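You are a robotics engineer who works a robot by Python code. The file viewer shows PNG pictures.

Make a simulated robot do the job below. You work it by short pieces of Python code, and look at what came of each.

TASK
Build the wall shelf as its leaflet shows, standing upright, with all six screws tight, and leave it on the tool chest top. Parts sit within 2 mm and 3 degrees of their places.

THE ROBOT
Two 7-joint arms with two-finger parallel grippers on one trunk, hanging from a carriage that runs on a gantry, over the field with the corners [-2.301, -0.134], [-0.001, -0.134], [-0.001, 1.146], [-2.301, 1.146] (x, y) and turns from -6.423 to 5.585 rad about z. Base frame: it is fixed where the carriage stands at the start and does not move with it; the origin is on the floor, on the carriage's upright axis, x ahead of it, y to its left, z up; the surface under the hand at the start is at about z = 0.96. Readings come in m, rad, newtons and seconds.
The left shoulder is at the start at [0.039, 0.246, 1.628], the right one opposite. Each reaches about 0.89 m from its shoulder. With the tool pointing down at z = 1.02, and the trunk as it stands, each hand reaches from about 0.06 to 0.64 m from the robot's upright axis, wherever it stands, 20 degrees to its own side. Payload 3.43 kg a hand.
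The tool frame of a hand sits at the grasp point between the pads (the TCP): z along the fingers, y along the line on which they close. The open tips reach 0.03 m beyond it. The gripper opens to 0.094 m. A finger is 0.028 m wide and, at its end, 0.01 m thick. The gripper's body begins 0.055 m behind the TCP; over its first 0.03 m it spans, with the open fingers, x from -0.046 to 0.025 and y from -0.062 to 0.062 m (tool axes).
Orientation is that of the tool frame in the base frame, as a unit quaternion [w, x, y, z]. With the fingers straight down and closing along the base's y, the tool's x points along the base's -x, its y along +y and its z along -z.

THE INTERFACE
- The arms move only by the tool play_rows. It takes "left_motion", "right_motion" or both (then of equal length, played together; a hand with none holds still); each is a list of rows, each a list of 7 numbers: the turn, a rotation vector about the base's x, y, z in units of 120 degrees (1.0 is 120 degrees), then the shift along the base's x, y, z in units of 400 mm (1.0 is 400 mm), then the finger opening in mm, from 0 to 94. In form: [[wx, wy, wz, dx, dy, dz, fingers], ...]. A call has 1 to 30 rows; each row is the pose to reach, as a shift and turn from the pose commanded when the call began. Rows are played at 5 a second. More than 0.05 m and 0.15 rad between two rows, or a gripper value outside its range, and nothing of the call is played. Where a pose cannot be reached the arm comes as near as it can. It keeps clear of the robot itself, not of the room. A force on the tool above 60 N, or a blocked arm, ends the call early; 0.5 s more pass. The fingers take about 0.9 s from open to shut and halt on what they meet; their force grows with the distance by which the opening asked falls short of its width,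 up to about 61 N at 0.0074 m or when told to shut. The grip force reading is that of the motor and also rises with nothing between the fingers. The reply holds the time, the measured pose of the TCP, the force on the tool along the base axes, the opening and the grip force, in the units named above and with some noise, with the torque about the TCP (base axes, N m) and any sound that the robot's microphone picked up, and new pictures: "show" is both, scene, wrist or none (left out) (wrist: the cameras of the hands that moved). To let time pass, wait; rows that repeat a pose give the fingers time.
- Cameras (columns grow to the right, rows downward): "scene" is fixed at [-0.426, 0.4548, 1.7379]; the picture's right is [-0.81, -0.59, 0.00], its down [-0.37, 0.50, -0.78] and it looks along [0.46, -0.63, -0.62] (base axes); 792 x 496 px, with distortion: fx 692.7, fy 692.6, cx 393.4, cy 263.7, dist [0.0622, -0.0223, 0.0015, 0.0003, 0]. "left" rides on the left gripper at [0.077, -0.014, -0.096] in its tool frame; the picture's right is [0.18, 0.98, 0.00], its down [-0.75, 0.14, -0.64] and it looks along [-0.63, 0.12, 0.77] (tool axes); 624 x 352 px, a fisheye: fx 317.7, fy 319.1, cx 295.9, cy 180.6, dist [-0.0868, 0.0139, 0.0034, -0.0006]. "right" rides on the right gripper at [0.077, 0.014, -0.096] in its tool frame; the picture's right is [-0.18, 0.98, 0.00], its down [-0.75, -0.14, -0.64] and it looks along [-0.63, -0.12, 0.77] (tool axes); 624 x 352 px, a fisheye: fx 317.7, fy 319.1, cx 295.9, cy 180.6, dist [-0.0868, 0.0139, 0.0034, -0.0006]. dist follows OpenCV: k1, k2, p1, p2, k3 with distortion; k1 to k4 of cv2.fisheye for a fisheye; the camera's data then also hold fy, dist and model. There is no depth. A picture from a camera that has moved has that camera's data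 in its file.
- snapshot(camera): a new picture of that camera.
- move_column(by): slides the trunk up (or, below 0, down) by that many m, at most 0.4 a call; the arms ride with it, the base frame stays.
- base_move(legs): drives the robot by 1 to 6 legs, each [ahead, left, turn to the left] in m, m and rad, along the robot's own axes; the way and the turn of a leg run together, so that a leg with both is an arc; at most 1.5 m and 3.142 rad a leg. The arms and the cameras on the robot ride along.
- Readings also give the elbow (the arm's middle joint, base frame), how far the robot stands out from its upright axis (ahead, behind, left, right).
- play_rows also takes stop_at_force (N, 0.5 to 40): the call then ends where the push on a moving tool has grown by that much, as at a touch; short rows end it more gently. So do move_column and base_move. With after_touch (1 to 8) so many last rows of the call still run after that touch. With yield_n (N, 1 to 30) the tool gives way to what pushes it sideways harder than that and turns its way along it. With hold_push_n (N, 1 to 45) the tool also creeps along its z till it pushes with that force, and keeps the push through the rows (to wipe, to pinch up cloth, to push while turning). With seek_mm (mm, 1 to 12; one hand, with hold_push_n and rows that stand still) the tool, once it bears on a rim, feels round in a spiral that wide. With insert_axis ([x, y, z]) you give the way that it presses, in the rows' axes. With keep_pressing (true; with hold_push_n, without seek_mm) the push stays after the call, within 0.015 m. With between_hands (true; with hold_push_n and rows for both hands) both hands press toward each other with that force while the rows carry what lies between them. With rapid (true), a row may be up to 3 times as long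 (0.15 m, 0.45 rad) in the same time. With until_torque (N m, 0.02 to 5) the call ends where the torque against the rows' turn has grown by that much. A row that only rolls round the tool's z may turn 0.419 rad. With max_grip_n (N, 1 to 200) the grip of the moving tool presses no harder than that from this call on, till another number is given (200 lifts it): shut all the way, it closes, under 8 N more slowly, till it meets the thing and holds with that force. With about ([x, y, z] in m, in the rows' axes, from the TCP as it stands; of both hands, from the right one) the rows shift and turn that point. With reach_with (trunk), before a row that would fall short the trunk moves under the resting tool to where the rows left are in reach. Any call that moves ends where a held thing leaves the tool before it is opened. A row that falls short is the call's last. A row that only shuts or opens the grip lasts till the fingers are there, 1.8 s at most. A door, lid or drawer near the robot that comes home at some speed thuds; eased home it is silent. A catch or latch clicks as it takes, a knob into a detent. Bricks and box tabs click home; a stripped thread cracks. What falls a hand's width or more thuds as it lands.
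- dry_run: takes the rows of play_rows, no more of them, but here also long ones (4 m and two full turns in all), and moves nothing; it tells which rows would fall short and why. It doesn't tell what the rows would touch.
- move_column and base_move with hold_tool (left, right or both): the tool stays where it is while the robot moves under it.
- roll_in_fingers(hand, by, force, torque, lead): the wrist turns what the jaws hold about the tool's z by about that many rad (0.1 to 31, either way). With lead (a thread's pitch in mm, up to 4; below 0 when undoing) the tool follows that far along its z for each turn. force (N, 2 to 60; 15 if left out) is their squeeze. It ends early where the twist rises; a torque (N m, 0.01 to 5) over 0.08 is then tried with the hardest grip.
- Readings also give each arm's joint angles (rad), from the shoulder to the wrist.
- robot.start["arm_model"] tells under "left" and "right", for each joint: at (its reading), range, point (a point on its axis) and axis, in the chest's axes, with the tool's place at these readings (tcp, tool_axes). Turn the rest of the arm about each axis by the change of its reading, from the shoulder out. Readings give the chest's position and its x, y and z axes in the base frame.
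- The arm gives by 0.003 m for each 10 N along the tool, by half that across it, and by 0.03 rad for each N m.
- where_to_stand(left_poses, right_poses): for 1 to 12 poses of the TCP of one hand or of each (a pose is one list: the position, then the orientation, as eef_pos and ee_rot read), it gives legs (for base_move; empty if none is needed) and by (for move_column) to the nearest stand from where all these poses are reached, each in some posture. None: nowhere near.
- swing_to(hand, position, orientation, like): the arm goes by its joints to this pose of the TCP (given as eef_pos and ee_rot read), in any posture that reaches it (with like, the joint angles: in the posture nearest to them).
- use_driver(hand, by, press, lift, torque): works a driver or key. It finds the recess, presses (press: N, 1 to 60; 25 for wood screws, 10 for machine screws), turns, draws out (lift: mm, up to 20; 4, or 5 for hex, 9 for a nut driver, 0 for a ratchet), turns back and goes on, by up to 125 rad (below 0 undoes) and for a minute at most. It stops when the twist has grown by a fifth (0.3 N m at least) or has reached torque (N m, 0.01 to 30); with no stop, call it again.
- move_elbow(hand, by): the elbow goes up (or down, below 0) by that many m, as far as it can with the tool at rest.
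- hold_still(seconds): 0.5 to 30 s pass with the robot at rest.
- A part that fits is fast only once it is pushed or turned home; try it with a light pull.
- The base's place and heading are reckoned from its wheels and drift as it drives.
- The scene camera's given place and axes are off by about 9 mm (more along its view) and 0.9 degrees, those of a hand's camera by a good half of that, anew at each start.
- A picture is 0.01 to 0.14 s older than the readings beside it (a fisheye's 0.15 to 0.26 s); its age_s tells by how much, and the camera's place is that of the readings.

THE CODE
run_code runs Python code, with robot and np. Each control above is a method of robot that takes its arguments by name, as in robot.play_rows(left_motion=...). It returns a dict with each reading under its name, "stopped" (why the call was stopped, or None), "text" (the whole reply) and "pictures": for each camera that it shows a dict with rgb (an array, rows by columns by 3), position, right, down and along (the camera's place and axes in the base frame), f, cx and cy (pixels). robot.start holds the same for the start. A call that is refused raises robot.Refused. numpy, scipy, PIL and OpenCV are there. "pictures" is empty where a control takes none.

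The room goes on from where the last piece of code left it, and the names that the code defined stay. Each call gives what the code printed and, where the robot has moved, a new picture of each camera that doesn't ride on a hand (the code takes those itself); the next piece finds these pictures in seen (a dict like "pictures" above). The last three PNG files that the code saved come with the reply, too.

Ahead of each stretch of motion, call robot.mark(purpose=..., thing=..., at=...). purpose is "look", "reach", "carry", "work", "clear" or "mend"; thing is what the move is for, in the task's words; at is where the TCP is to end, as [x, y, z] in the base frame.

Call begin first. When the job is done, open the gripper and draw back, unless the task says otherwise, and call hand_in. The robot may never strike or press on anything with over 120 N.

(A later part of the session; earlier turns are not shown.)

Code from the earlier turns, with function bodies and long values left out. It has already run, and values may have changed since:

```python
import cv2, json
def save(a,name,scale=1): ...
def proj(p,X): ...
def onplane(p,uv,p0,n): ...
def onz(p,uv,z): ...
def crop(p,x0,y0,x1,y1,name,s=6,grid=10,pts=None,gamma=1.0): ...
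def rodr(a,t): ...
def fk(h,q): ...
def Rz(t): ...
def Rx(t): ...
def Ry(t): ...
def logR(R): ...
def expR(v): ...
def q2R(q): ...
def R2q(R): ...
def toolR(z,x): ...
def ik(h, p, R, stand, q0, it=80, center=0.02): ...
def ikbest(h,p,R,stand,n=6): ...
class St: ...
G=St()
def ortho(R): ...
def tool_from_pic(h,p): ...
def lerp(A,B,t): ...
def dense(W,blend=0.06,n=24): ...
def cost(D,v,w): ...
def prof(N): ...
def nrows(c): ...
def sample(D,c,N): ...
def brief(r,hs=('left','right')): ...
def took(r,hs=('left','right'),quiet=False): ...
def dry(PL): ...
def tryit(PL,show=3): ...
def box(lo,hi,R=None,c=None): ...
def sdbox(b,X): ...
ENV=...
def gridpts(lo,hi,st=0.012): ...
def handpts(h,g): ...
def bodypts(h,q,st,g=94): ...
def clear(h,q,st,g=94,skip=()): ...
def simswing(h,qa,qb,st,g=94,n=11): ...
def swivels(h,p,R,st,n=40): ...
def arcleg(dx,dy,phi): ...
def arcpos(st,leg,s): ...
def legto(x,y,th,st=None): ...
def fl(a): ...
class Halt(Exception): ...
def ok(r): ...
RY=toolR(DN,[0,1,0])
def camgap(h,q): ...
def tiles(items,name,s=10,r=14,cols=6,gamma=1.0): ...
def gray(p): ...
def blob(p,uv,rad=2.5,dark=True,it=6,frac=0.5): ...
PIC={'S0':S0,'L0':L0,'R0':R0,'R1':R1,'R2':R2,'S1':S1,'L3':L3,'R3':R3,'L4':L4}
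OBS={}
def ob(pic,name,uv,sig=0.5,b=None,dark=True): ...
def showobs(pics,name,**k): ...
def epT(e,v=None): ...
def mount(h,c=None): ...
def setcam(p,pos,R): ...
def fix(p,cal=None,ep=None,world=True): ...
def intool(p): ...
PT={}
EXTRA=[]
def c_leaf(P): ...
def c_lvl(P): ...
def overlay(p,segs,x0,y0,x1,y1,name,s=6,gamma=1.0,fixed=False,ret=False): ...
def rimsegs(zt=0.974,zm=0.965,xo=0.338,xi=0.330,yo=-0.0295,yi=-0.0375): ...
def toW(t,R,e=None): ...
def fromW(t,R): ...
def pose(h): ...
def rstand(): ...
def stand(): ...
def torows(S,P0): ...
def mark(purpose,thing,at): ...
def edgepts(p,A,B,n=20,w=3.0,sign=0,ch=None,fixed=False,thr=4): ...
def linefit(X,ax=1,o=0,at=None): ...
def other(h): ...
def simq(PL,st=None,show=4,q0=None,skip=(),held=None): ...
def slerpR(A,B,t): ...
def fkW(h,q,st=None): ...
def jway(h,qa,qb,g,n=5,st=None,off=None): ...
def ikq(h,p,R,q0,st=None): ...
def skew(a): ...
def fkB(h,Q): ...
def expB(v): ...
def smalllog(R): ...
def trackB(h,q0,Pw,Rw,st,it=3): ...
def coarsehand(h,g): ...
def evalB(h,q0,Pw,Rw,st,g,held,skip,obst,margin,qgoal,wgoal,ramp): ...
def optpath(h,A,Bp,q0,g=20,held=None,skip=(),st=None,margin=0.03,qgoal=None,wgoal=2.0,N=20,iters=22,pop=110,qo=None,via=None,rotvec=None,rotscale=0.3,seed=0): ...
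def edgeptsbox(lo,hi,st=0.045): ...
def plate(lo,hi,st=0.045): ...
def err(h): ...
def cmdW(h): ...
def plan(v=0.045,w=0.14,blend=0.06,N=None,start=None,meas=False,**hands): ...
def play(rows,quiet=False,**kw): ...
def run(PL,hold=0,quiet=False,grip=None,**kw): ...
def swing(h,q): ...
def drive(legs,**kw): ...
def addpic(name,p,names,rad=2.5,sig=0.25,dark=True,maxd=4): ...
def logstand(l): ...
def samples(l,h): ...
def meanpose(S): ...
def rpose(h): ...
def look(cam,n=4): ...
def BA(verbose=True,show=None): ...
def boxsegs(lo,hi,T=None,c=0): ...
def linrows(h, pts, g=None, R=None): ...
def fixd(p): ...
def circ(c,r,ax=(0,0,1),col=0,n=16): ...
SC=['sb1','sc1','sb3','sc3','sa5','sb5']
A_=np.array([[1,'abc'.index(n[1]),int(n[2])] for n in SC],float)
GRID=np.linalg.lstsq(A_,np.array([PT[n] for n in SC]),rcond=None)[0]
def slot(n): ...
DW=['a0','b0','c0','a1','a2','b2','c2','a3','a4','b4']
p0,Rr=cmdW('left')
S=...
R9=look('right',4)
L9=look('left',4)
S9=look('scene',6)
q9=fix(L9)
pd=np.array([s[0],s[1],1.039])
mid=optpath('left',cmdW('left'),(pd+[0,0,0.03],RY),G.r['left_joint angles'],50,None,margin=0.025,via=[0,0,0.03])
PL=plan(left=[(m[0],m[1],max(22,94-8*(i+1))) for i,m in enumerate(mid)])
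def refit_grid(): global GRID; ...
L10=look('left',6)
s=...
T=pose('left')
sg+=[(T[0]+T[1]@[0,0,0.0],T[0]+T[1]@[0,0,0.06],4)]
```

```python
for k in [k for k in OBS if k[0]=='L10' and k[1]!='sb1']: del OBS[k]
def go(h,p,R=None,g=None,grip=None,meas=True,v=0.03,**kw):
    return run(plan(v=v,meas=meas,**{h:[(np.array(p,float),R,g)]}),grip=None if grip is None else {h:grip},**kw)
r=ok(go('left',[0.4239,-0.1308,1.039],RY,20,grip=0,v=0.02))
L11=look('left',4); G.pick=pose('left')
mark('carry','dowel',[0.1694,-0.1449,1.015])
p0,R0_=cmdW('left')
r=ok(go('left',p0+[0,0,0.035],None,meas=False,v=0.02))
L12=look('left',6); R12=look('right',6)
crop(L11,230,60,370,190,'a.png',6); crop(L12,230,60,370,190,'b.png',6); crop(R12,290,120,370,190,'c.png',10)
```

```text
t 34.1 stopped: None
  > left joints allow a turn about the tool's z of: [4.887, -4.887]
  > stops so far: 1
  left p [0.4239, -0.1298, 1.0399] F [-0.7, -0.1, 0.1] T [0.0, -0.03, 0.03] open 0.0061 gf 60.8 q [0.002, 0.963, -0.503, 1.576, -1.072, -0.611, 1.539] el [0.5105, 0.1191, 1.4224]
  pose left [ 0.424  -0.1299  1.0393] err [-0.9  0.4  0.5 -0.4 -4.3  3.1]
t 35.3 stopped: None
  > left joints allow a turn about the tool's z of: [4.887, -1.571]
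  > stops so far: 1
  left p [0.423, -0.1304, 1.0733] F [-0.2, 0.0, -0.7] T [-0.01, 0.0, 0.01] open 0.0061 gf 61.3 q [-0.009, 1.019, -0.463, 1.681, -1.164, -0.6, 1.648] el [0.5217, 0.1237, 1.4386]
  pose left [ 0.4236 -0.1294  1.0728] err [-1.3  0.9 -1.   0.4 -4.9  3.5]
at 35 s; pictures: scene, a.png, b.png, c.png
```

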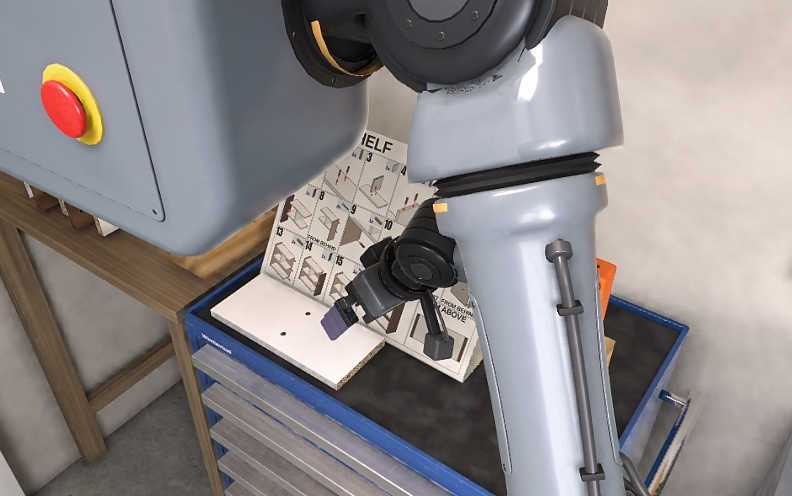

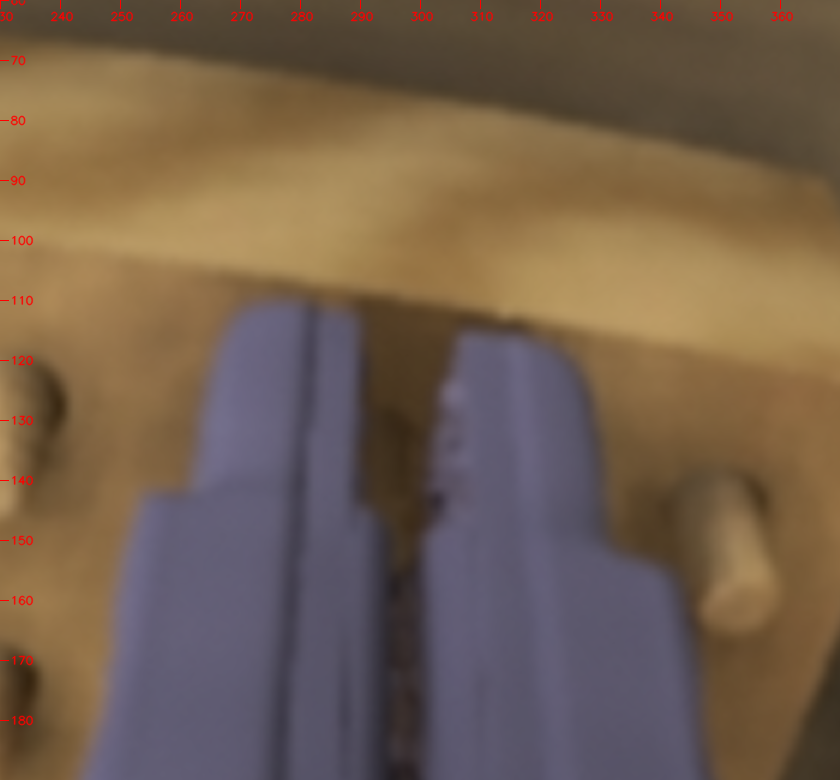

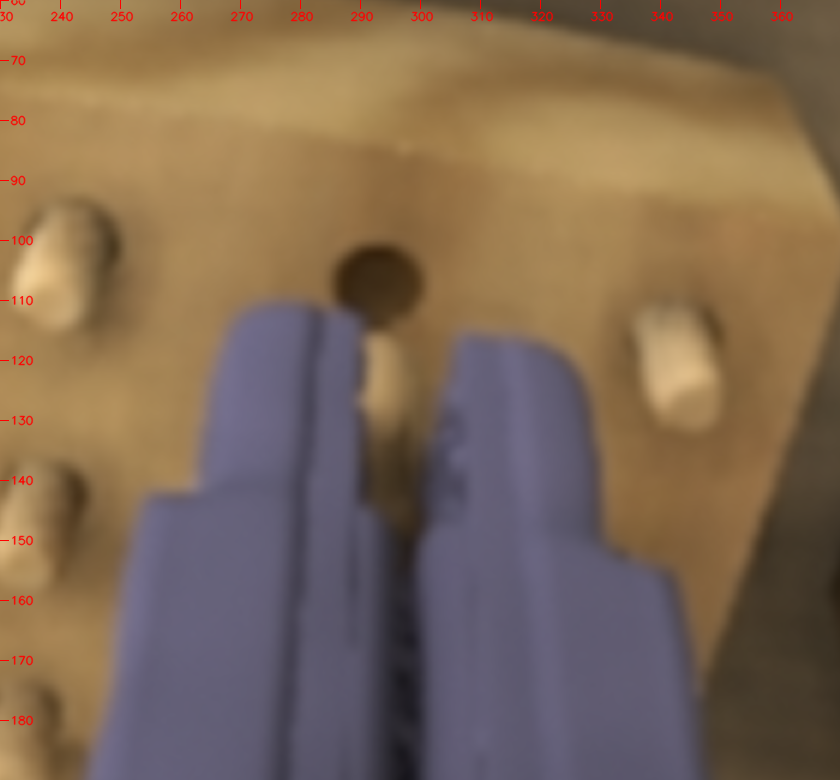

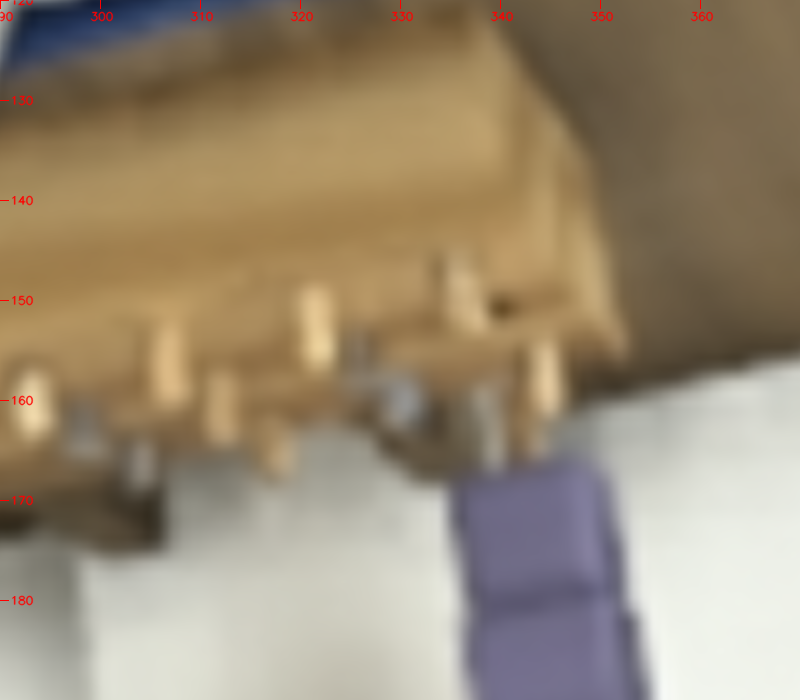

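```python
qt=intool(L12)
for z in(0.04,0.045,0.05,0.055,0.06): print(z,proj(qt,[[0.003,0,z],[0.004,0,z-0.0012],[-0.0004,0,z]]).round(1).tolist())
ob_=blob(L12,(293,107.5),7.5); print('hole',onz(fix(L12),ob_,1.006),slot('b0'))
G.held['left']=np.array([[0,0,0.05],[0,0,0.04]])
ph=np.r_[PT['h1'][:2],1.038]
mid=optpath('left',cmdW('left'),(ph,RY),G.r['left_joint angles'],8,G.held['left'],margin=0.02,via=[0,0,0.02],N=12,rotscale=0.1)
PL=plan(left=mid); simq(PL,show=2); dry(PL)
```

```text
0.04 [[294.5, 123.0], [294.8, 122.5], [293.3, 128.5]]
0.045 [[294.5, 118.3], [294.9, 117.8], [293.4, 123.8]]
0.05 [[294.6, 113.9], [294.9, 113.3], [293.5, 119.3]]
0.055 [[294.6, 109.7], [295.0, 109.1], [293.6, 115.0]]
0.06 [[294.7, 105.7], [295.0, 105.1], [293.6, 110.9]]
hole [[ 0.4227 -0.1301  1.006 ]] [ 0.4233 -0.1301  1.0143]
opt cost 1.72 min clear 0.020 q end [ 0.2   0.48 -0.74  1.62 -1.31 -1.06  1.98]
left
  1 [ 0.376 -0.136  1.089] e0.000 mg0.25 [ 0.01  0.98 -0.47  1.79 -1.22 -0.66  1.76] el[0.52 0.12 1.43] block 0.039 oth0.34 cg0.183 | held block 0.020
  3 [ 0.294 -0.146  1.07 ] e0.000 mg0.21 [ 0.09  0.79 -0.57  1.77 -1.25 -0.82  1.86] el[0.47 0.1  1.38] leaf 0.051 oth0.26 cg0.183 | held work 0.044
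  5 [ 0.211 -0.145  1.048] e0.000 mg0.20 [ 0.15  0.6  -0.69  1.7  -1.26 -0.98  1.92] el[0.42 0.08 1.34] work 0.041 oth0.18 cg0.182 | held work 0.022
  7 [ 0.169 -0.145  1.038] e0.000 mg0.15 [ 0.2   0.48 -0.74  1.62 -1.31 -1.06  1.98] el[0.38 0.06 1.33] work 0.032 oth0.14 cg0.181 | held work 0.012
8 rows; dry: every row is in reach
at 35 s; pictures: scene
```

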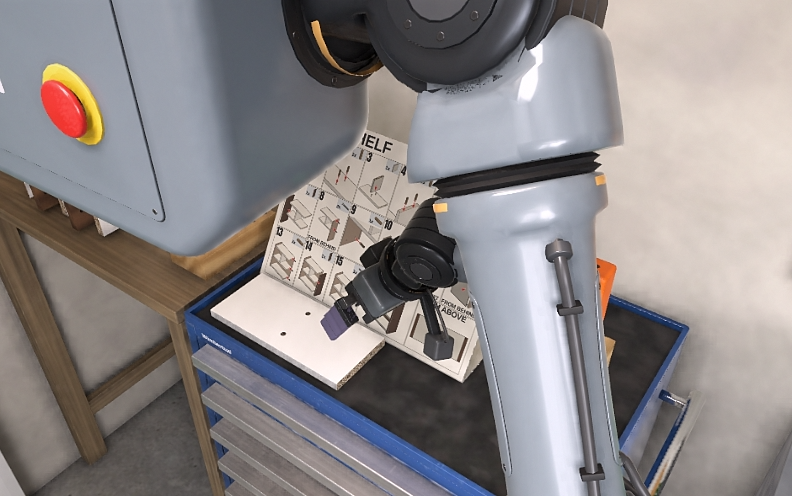

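```python
e=err('left'); 
PL=plan(left=mid[:-1]+[(np.r_[PT['h1'][:2],1.035],RY)])
r=ok(run(PL))
L13=look('left',6); R13=look('right',6); T=pose('left')
def dowelsegs(T,x=-0.0005,z0=0.0195,z1=0.0495,c=0):
    P=lambda v:T[0]+T[1]@np.array(v,float); ax=T[1][:,2]
    return circ(P([x,0,z1]),0.003,ax,c)+circ(P([x,0,z1-0.001]),0.004,ax,c)+[(P([x,0,z1]),P([x,0,z1+0.012]),4)]
sg=dowelsegs(T)+circ(PT['h1'],0.004,col=1)+circ(PT['h2'],0.004,col=1)
overlay(L13,sg,240,0,360,160,'a.png',7); overlay(R13,sg,240,50,330,130,'b.png',12)
save(L13['rgb'],'l.png',2.5)
```

```text
t 37.3 stopped: None
  > left joints allow a turn about the tool's z of: [5.934, -4.014]
  > stops so far: 1
  left p [0.1683, -0.1474, 1.036] F [-0.7, 0.5, 0.1] T [0.02, 0.01, 0.03] open 0.0061 gf 61.0 q [0.197, 0.478, -0.737, 1.607, -1.304, -1.072, 1.962] el [0.3814, 0.0616, 1.3308]
  pose left [ 0.1689 -0.1465  1.0362] err [-0.6 -1.6  1.2 -2.3 -3.1 -0.1]
at 37 s; pictures: scene, a.png, b.png, l.png
```

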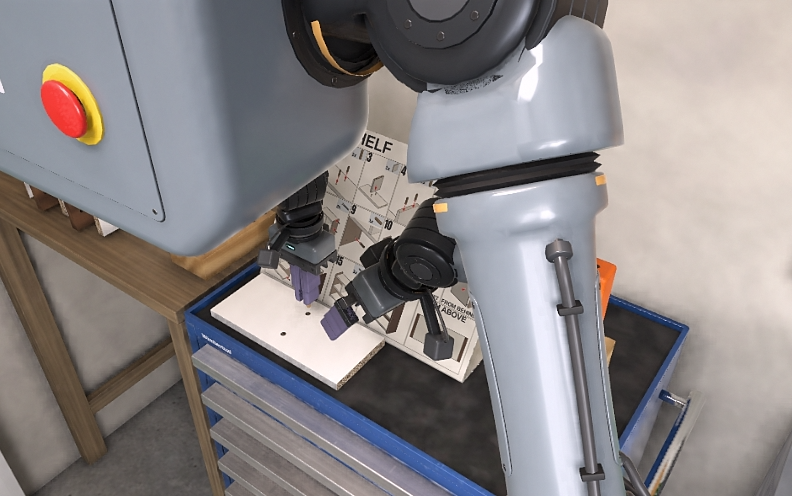

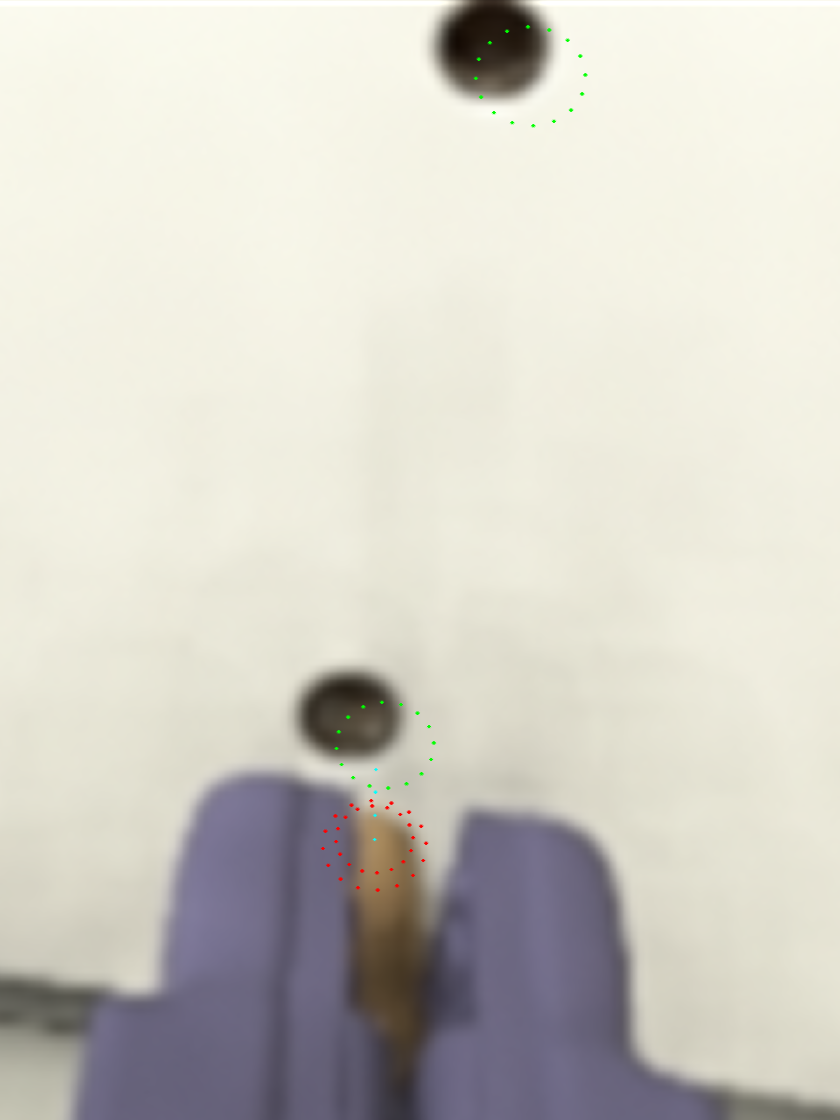

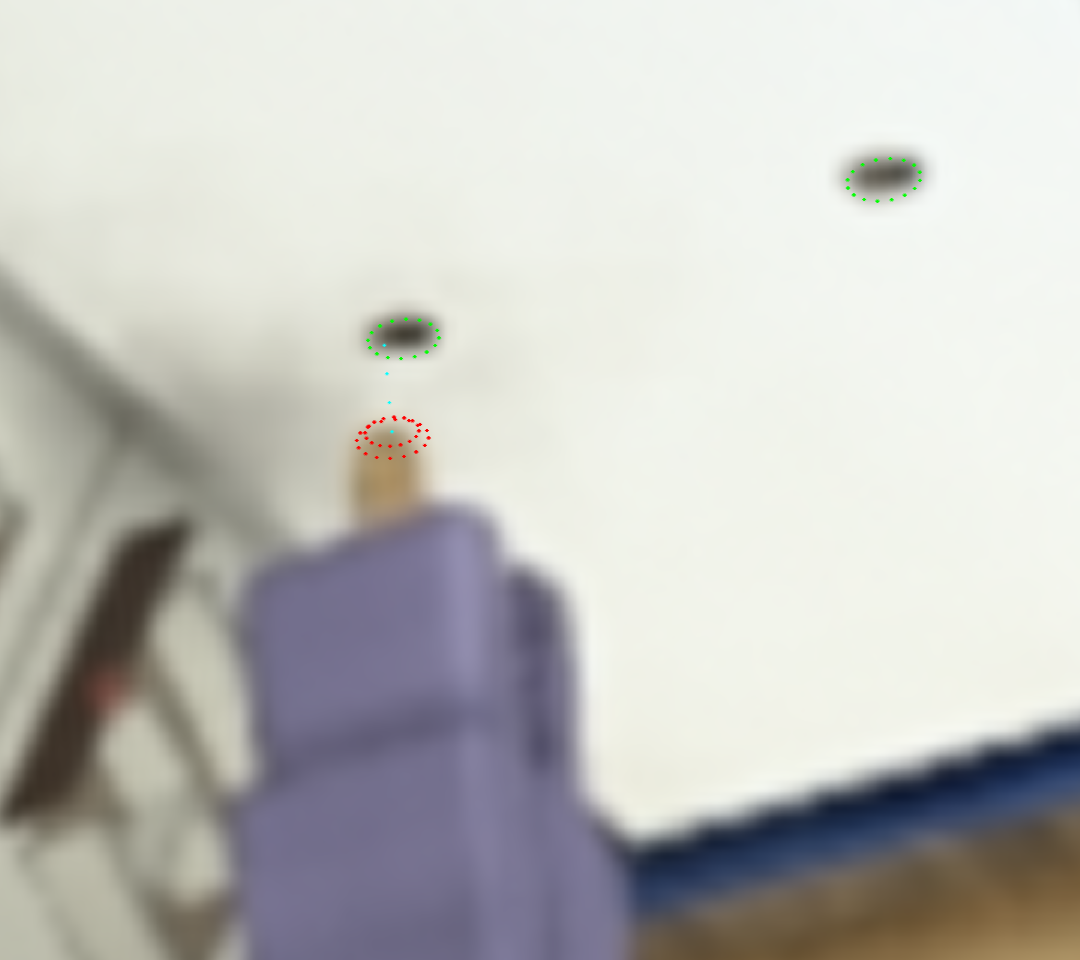

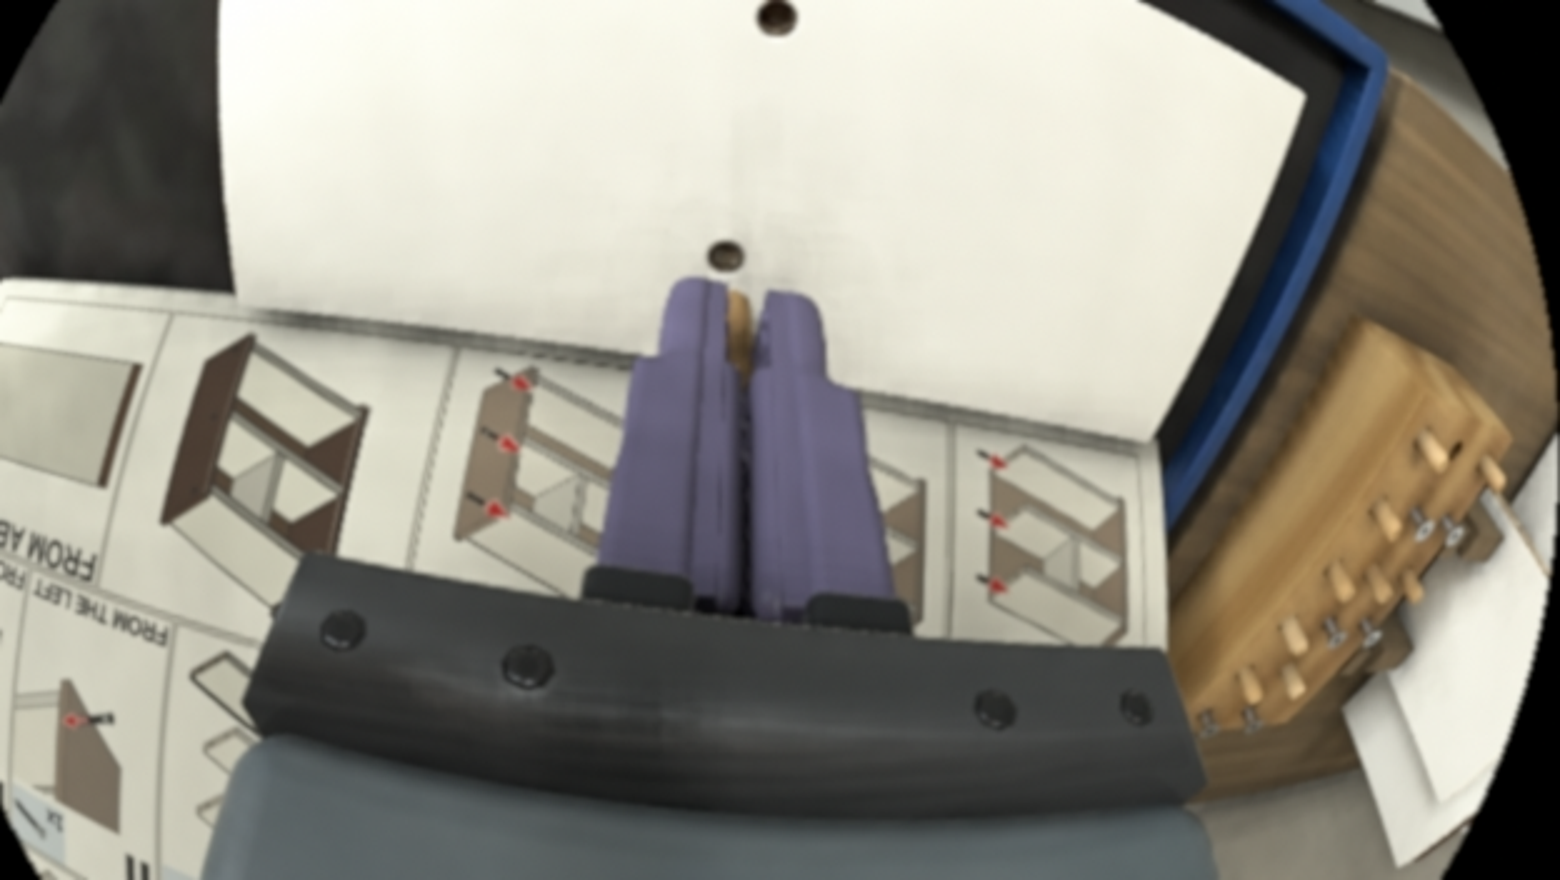

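```python
def ellipse(p,uv,rmin,rmax,n=36,ch=None,sign=1,arc=None):
    g=gray(p) if ch is None else np.ascontiguousarray(p['rgb'].astype(np.float32)@np.array(ch,np.float32)); c=np.array(uv,float)
    for it in range(3):
        P=[]; s=np.arange(rmin-1,rmax+1,0.1)
        for a in np.linspace(0,2*np.pi,n,endpoint=False) if arc is None else np.linspace(arc[0],arc[1],n):
            d=np.array([np.cos(a),np.sin(a)]); xy=(c+np.outer(s,d)).astype(np.float32)
            pr=cv2.remap(g,xy[:,0][None],xy[:,1][None],cv2.INTER_CUBIC,borderMode=cv2.BORDER_REPLICATE)[0]; dd=sign*(pr[20:]-pr[:-20]); ss=s[10:-10]; i=np.argmax(dd); ww=np.clip(dd-0.7*dd[i],0,None)*(np.abs(ss-ss[i])<1.5)
            if ww.sum()>0:
                pt=c+d*(ww@ss)/ww.sum()
                if pt[1]>1.5 and pt[0]>1.5: P.append(pt)
        (cx,cy),ax,an=cv2.fitEllipse(np.float32(P)); c=np.array([cx,cy])
    return c,ax
PIC['L13']=L13
for n,uv in(('h1',(290,102)),('h2',(310.3,6.5))):
    c,ax=ellipse(L13,uv,4,11); print(n,c,ax); ob('L13',n,c,0.2)
for n,uv in(('h1',(305,64)),('h2',(348,95))):
    c,ax=ellipse(L9,uv,1.5,9); print(n,c,ax,OBS[('L9',n)][0]); ob('L9',n,c,0.25)
PIC['L12']=L12; PIC['L10']=L10
c,ax=ellipse(L12,(293,107.5),4,10); print(c,ax); ob('L12','hb0',c,0.3); ob('L13','hb0',(582.5,179),0.4,2.5); ob('R3','hb0',blob(R12,(340,150.7),1.8),0.4)
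for n,uv in dict(g1=(69,126),g2=(183,139),g4=(31,238),sb1=(569,209.5),sc1=(582,212.5),sb3=(534,253.5),sc3=(548.5,253.5),sa5=(483,289.5),sb5=(500,288.5),rim_fl=(555,26)).items(): ob('L13',n,uv,0.6)
showobs(['L13'],'a.png',s=10,r=10,cols=7)
```

```text
h1 [289.956  102.2486] (12.304909706115723, 14.707980155944824)
h2 [310.3444   6.7981] (14.615702629089355, 15.709405899047852)
h1 [305.0445  64.3227] (4.816697120666504, 9.58810043334961) [305.0665  63.8542]
h2 [347.9476  95.1654] (6.972403049468994, 11.424237251281738) [347.8223  94.5693]
[293.0024 107.5864] (14.074697494506836, 14.673579216003418)
at 37 s; pictures: a.png
```

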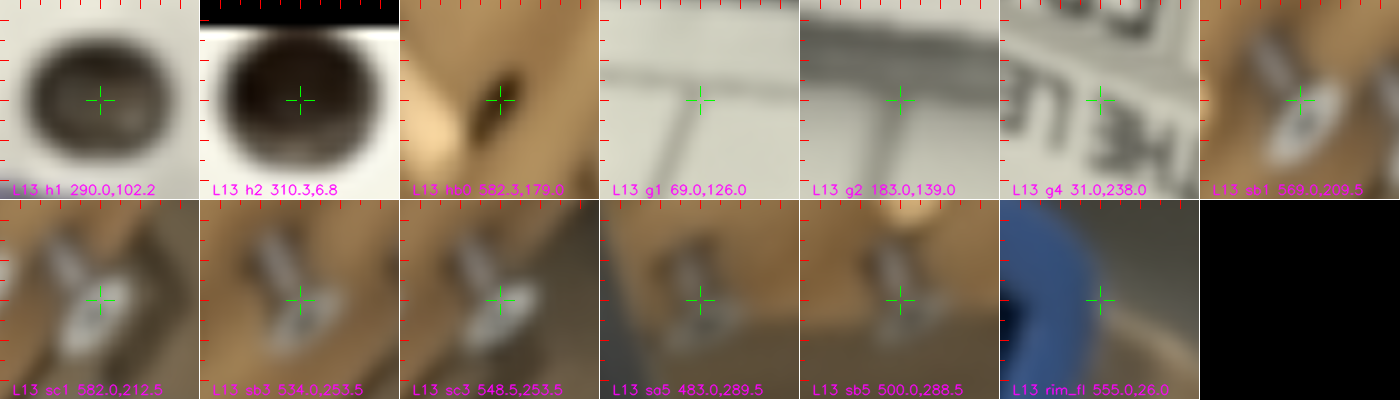

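```python
for n,uv in dict(sb1=(569.5,211.8),sc1=(581.3,214),sb3=(534.6,255.3),sc3=(548.5,255),sa5=(483.7,292),sb5=(501.3,290.7),g1=(68.4,124.3),g2=(182.5,138)).items(): ob('L13',n,uv,0.4)
for k in[('L13','g4'),('L13','rim_fl')]: del OBS[k]
BA(show=['L9','L13','L12','L10','R3','L4','S9']); refit_grid(); print(PT['h1'],PT['h2'],np.linalg.norm(PT['h1']-PT['h2']),PT['hb0'])
T=toW(*L13['tool']); hw=onz(fix(L13),OBS[('L13','h1')][0],PT['h1'][2])[0]; print('hole',hw,'tool',T[0],'in tool',T[1].T@(hw-T[0]))
qt=intool(L13); print(onplane(qt,[[298.3,113.0],[297.3,150]],[0.014,0,0],[1,0,0]),onplane(qt,[[294.8,116]],[0,0,0.0485],[0,0,1]))
qr=fixd(PIC['R3']); print('right cam: dowel tip',onplane(qr,[[272.3,86.3]],[PT['h1'][0],0,0],[1,0,0]),'hole',onplane(qr,[OBS[('R3','h1')][0]],[PT['h1'][0],0,0],[1,0,0]))
```

```text
cost 66.5 162
left [ 6.3  0.5 -6.4  2.4  0.8  2.7] sd [0.7 0.4 1.  1.3 1.8 1.4]
right [ 2.5 -1.  -0.3  0.8  0.4  7.5] sd [0.7 0.4 0.8 1.3 2.  1.5]
scene [-4.8 -5.6  4.3 -1.4  6.8 -1.8] sd [2.7 3.3 2.7 2.7 1.7 2.5]
ep {1: array([ 0.4, -0. , -2.6])}
L4 rms 0.26 [] [ 0.2 -0.6  0.6 -1.9  0.3  0.2]
R3 rms 0.33 [('g2', array([ 0.5, -1.2]))] [-0.   0.6 -0.1  0.9 -1.4  0.9]
L9 rms 0.13 [] [-0.5 -0.1 -0.4  0.6  0.7 -0.5]
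S9 rms 0.18 [] 
L10 rms 0.08 [] [-1.   0.2 -0.2  0.4  0.8 -0.5]
L13 rms 0.22 [] [ 1.8 -1.3  0.8 -0.9 -0.7  0.1]
L12 rms 0.13 [] [-0.   1.  -0.4  1.1  0.1  0.1]
[ 0.1671 -0.1446  0.9753] [ 0.1675 -0.0869  0.9752] 0.05774992801461246 [ 0.4223 -0.1294  1.0065]
hole [ 0.1651 -0.1428  0.9753] tool [ 0.168  -0.1476  1.0362] in tool [ 0.0049 -0.0031  0.0609]
[[ 0.014  -0.      0.0317]
 [ 0.014  -0.0006  0.0003]] [[0.0032 0.0001 0.0485]]
right cam: dowel tip [[ 0.1671 -0.1469  0.9886]] hole [[ 0.1671 -0.1444  0.9753]]
at 37 s; pictures: none, as the robot has not moved
```

```python
def nudge(h,d,w=None,g=None,grip=None,v=0.01,about=None,**kw):
    p0,R0=cmdW(h); R=R0 if w is None else expR(w)@R0; p=p0+np.array(d,float)
    if about is not None and w is not None: p=p+(R0-R)@np.array(about,float)
    return run(plan(v=v,**{h:[(p,R,g)]}),grip=None if grip is None else {h:grip},**kw)
r=ok(nudge('left',[-0.003,0.0048,-0.008]))
L14=look('left',6); R14=look('right',6); T=pose('left')
sg=dowelsegs(T,0.0,z1=0.049)
overlay(L14,sg,270,90,320,140,'a.png',16); crop(R14,260,68,290,98,'b.png',26,2)
```

```text
t 38.1 stopped: None
  > left joints allow a turn about the tool's z of: [5.934, -3.84]
  > stops so far: 1
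  left p [0.1651, -0.1422, 1.0279] F [-0.3, 0.3, -0.3] T [0.0, 0.03, 0.0] open 0.0061 gf 60.5 q [0.183, 0.483, -0.757, 1.6, -1.239, -1.07, 1.922] el [0.3852, 0.0663, 1.3255]
  pose left [ 0.165  -0.1421  1.0274] err [-0.5 -1.   0.4 -2.6 -1.3  1.2]
at 38 s; pictures: scene, a.png, b.png
```

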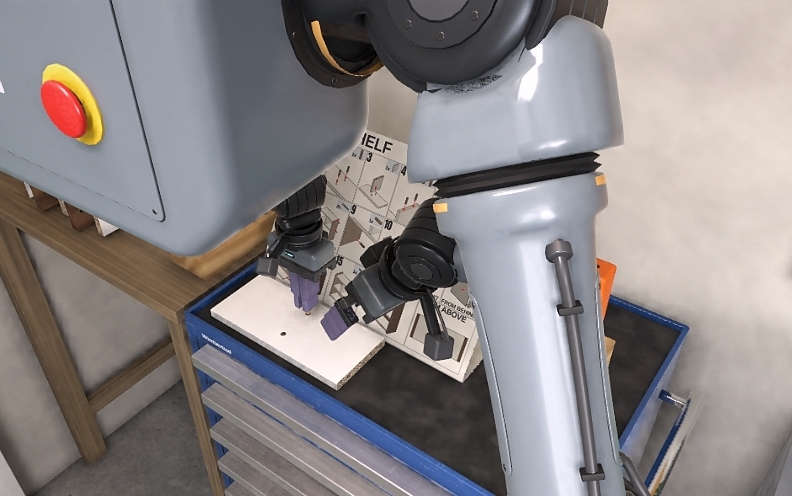

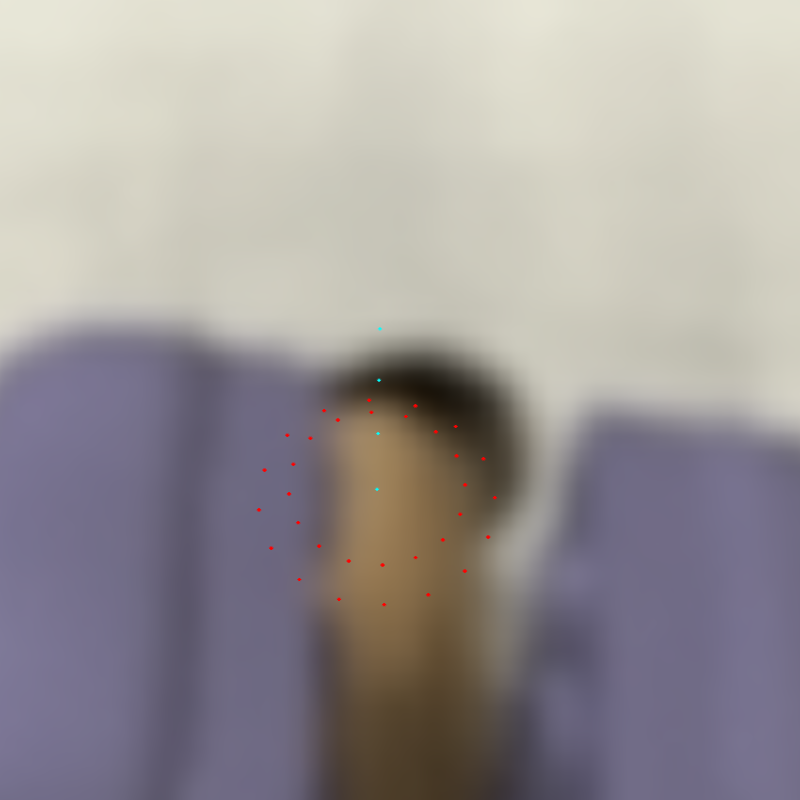

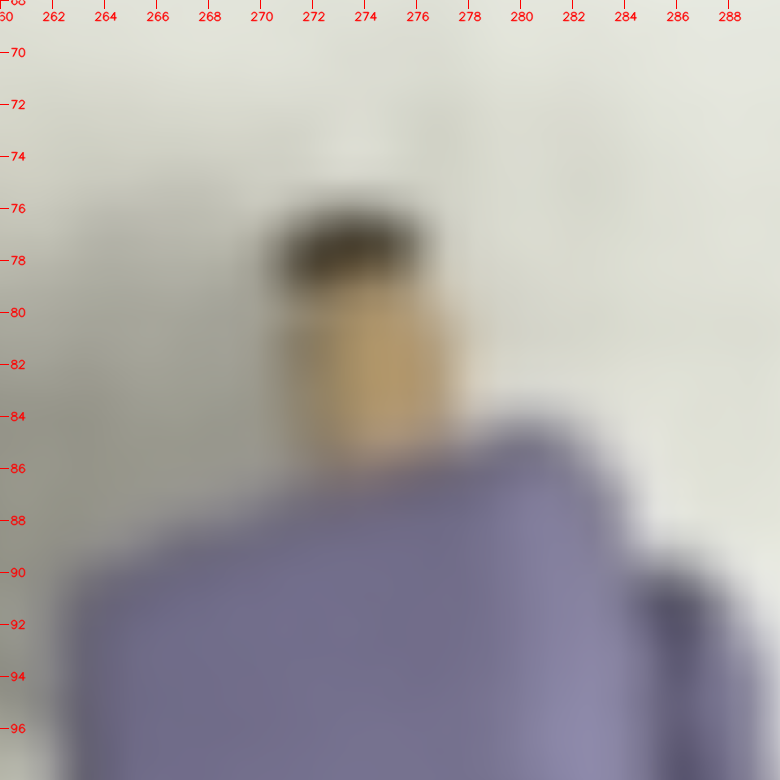

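```python
p0,_=cmdW('left'); z0=pose('left')[0][2]
mark('work','dowel',p0+[0.0007,-0.0003,-0.013])
r=run(linrows('left',[(p0+[0.0007,-0.0003,-0.0015],0.002),(p0+[0.0007,-0.0003,-0.024],0.0015)]),stop_at_force=25)
print(r['text']); print('sunk',z0-pose('left')[0][2])
L15=look('left',4); R15=look('right',4)
crop(L15,250,80,340,160,'a.png',8); crop(R15,255,60,300,100,'b.png',16,4)
```

```text
t 40.6 stopped: stopped in row 10 (left hand): the force on the tool changed by as much as was asked; the commanded pose now lies on the row's line, as far along as the tool got
  > left joints allow a turn about the tool's z of: [5.76, -3.84]
  > stops so far: 1
  > stopped in row 10 (left hand): the force on the tool changed by as much as was asked; the commanded pose now lies on the row's line, as far along as the tool got
  left p [0.165, -0.1414, 1.0236] F [0.2, 0.0, 1.2] T [-0.02, 0.05, -0.01] open 0.0061 gf 61.5 q [0.182, 0.483, -0.764, 1.59, -1.208, -1.066, 1.895] el [0.3798, 0.0655, 1.3267]
  pose left [ 0.1646 -0.1422  1.0232] err [0. 0. 0. 0. 0. 0.]
time_s: 40.6
left_eef_pos: [0.165, -0.1414, 1.0236]
left_ee_rot: [0.001, 0.706, 0.708, -0.001]
left_force: [0.2, 0.0, 1.2]
left_ft_torque: [-0.02, 0.05, -0.01]
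left_opening: 0.0061
left_grasp_force: 61.5
left_joint angles: [0.182, 0.483, -0.764, 1.59, -1.208, -1.066, 1.895]
left_elbow: [0.3798, 0.0655, 1.3267]
right_eef_pos: [-0.0434, -0.0434, 1.1845]
right_ee_rot: [0.3, 0.118, 0.946, -0.038]
right_force: [0.7, -0.2, 0.6]
right_ft_torque: [-0.01, 0.0, -0.01]
right_opening: 0.0939
right_grasp_force: 0.1
right_joint angles: [-0.4, 0.464, -0.417, 2.309, -1.052, -0.899, 0.457]
right_elbow: [-0.3946, 0.2065, 1.3331]
left joints allow a turn about the tool's z of: [5.76, -3.84]
trunk travel left (down, up): [-0.781, 0.0]
robot x, y, heading: [-0.007, 0.169, -1.523]
stands out: [0.394, 0.132, 0.468, 0.463]
chest position: [-0.0072, 0.1685, 1.6269]
chest axes: [[0.0417, -0.9991, 0.0001], [0.9991, 0.0417, -0.0001], [0.0001, 0.0001, 1.0]]
stops so far: 1
stopped in row 10 (left hand): the force on the tool changed by as much as was asked; the commanded pose now lies on the row's line, as far along as the tool got
sunk 0.0042035940781639525
at 41 s; pictures: scene, a.png, b.png
```

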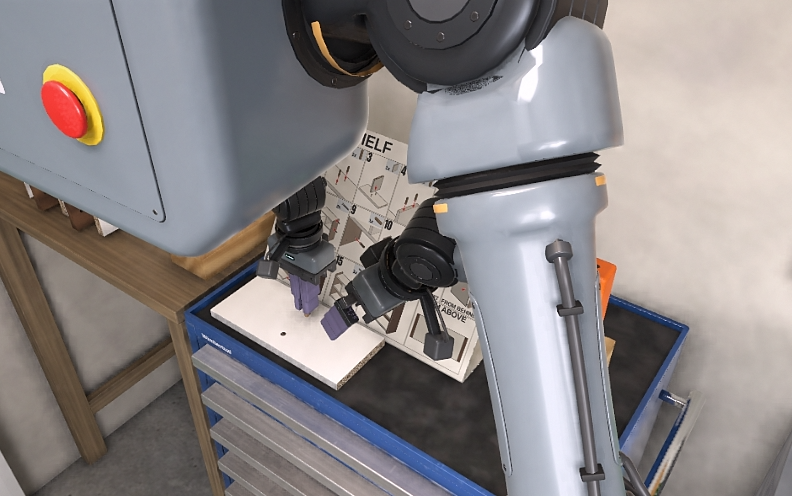

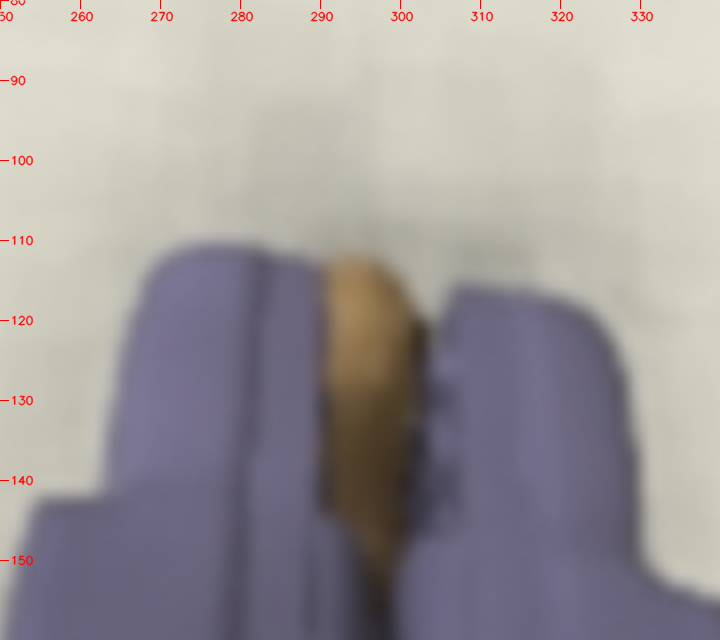

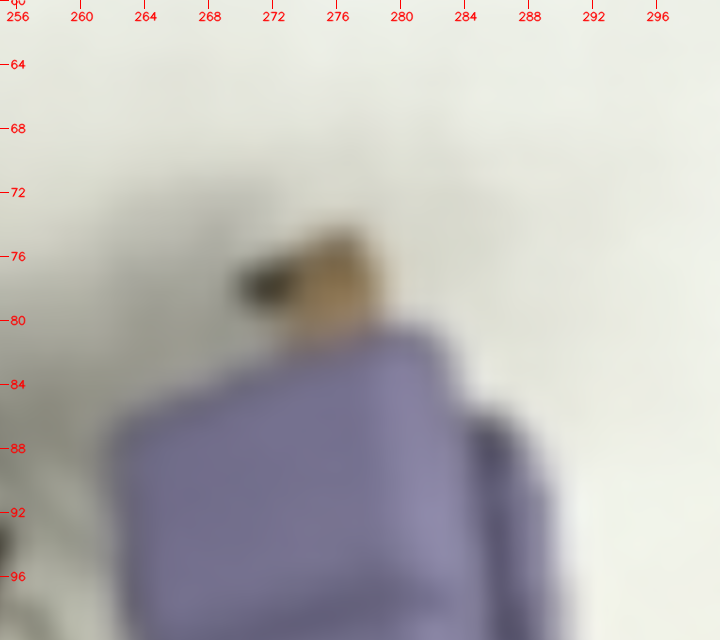

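```python
mark('mend','dowel',pose('left')[0])
r=ok(nudge('left',[0.0012,-0.0005,0.003],w=[-0.095,0,0],about=[0,0,0.025]))
L16=look('left',6); R16=look('right',6); S16=look('scene',6)
crop(L16,270,90,320,140,'a.png',16,4); crop(R16,260,68,290,98,'b.png',26,2); crop(S16,292,295,322,325,'c.png',26,2)
```

```text
t 41.5 stopped: None
  > left joints allow a turn about the tool's z of: [5.76, -3.665]
  > stops so far: 1
  left p [0.1672, -0.1392, 1.0258] F [-0.7, -0.4, -0.3] T [-0.02, -0.01, -0.02] open 0.0061 gf 60.6 q [0.147, 0.567, -0.838, 1.695, -0.99, -1.077, 1.803] el [0.4072, 0.0804, 1.337]
  pose left [ 0.1666 -0.1382  1.0258] err [ 0.8  2.1 -0.3  0.5 -2.1  2. ]
at 41 s; pictures: scene, a.png, b.png, c.png
```

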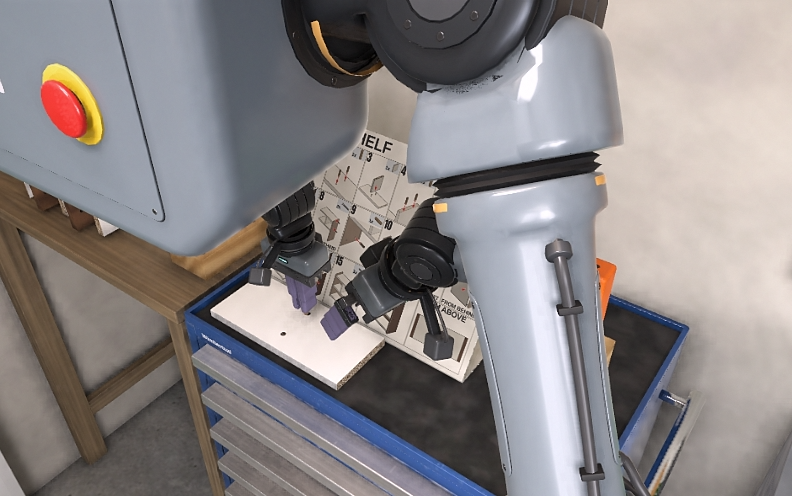

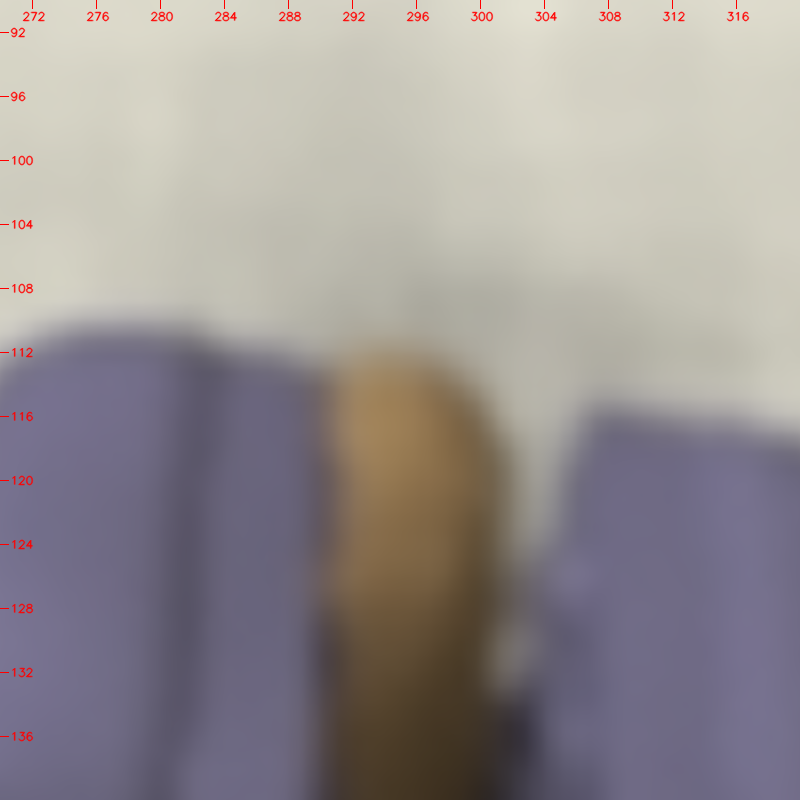

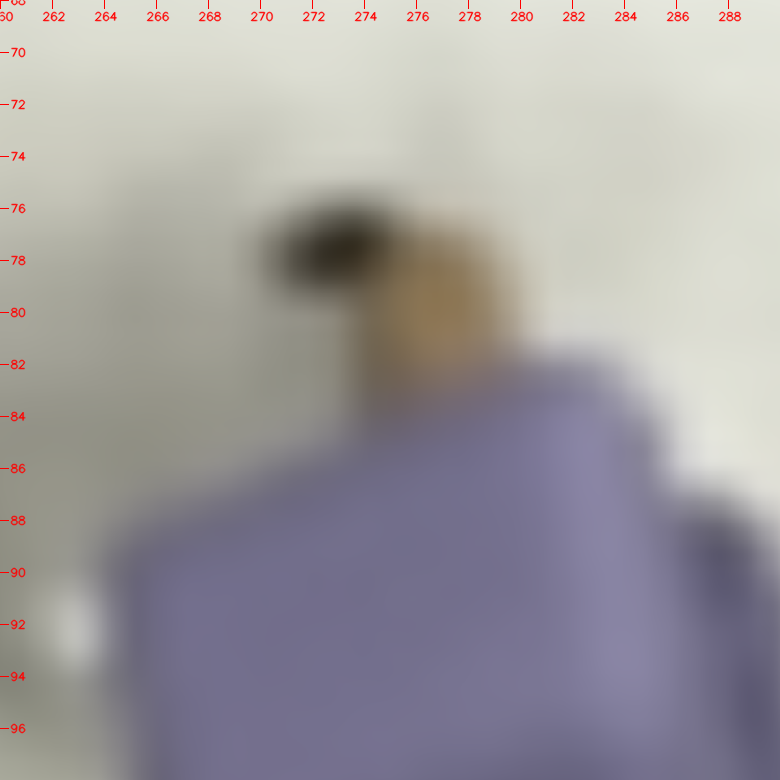

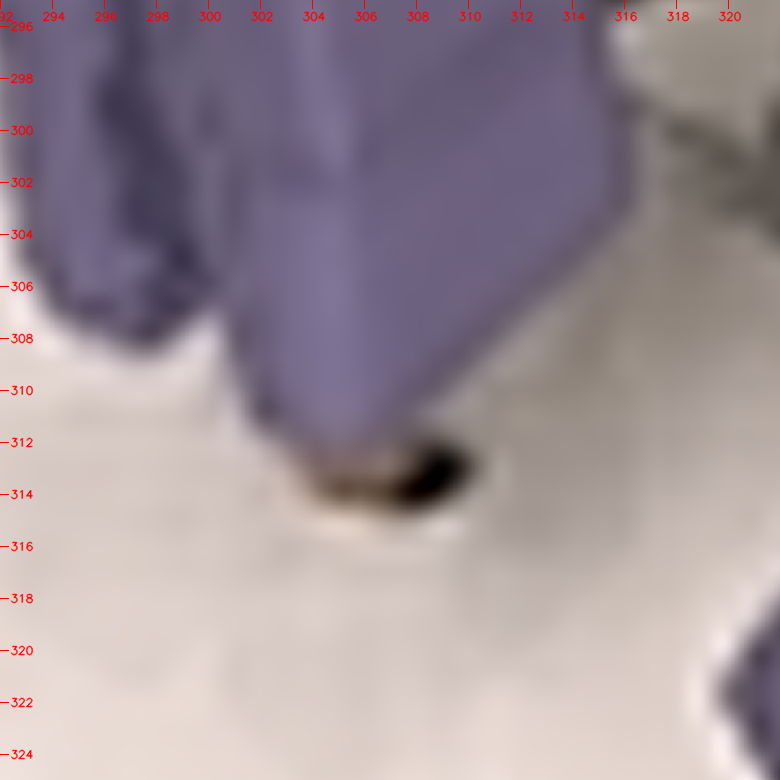

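```python
mark('work','dowel',[0.166,-0.142,1.014])
r=ok(nudge('left',[0.0,-0.0036,-0.001]))
R17=look('right',4); L17=look('left',4); z0=pose('left')[0][2]
crop(R17,260,68,290,98,'b.png',20,2); crop(L17,270,90,320,140,'a.png',12,4)
```

```text
t 42.2 stopped: None
  > left joints allow a turn about the tool's z of: [5.76, -3.665]
  > stops so far: 1
  left p [0.1663, -0.1411, 1.0239] F [0.7, -0.1, -0.6] T [0.03, -0.03, -0.03] open 0.0061 gf 61.4 q [0.154, 0.56, -0.84, 1.681, -0.984, -1.073, 1.792] el [0.4059, 0.0809, 1.3336]
  pose left [ 0.1657 -0.1414  1.0243] err [-0.1  2.6 -0.8  0.9 -0.7  0. ]
at 42 s; pictures: scene, b.png, a.png
```

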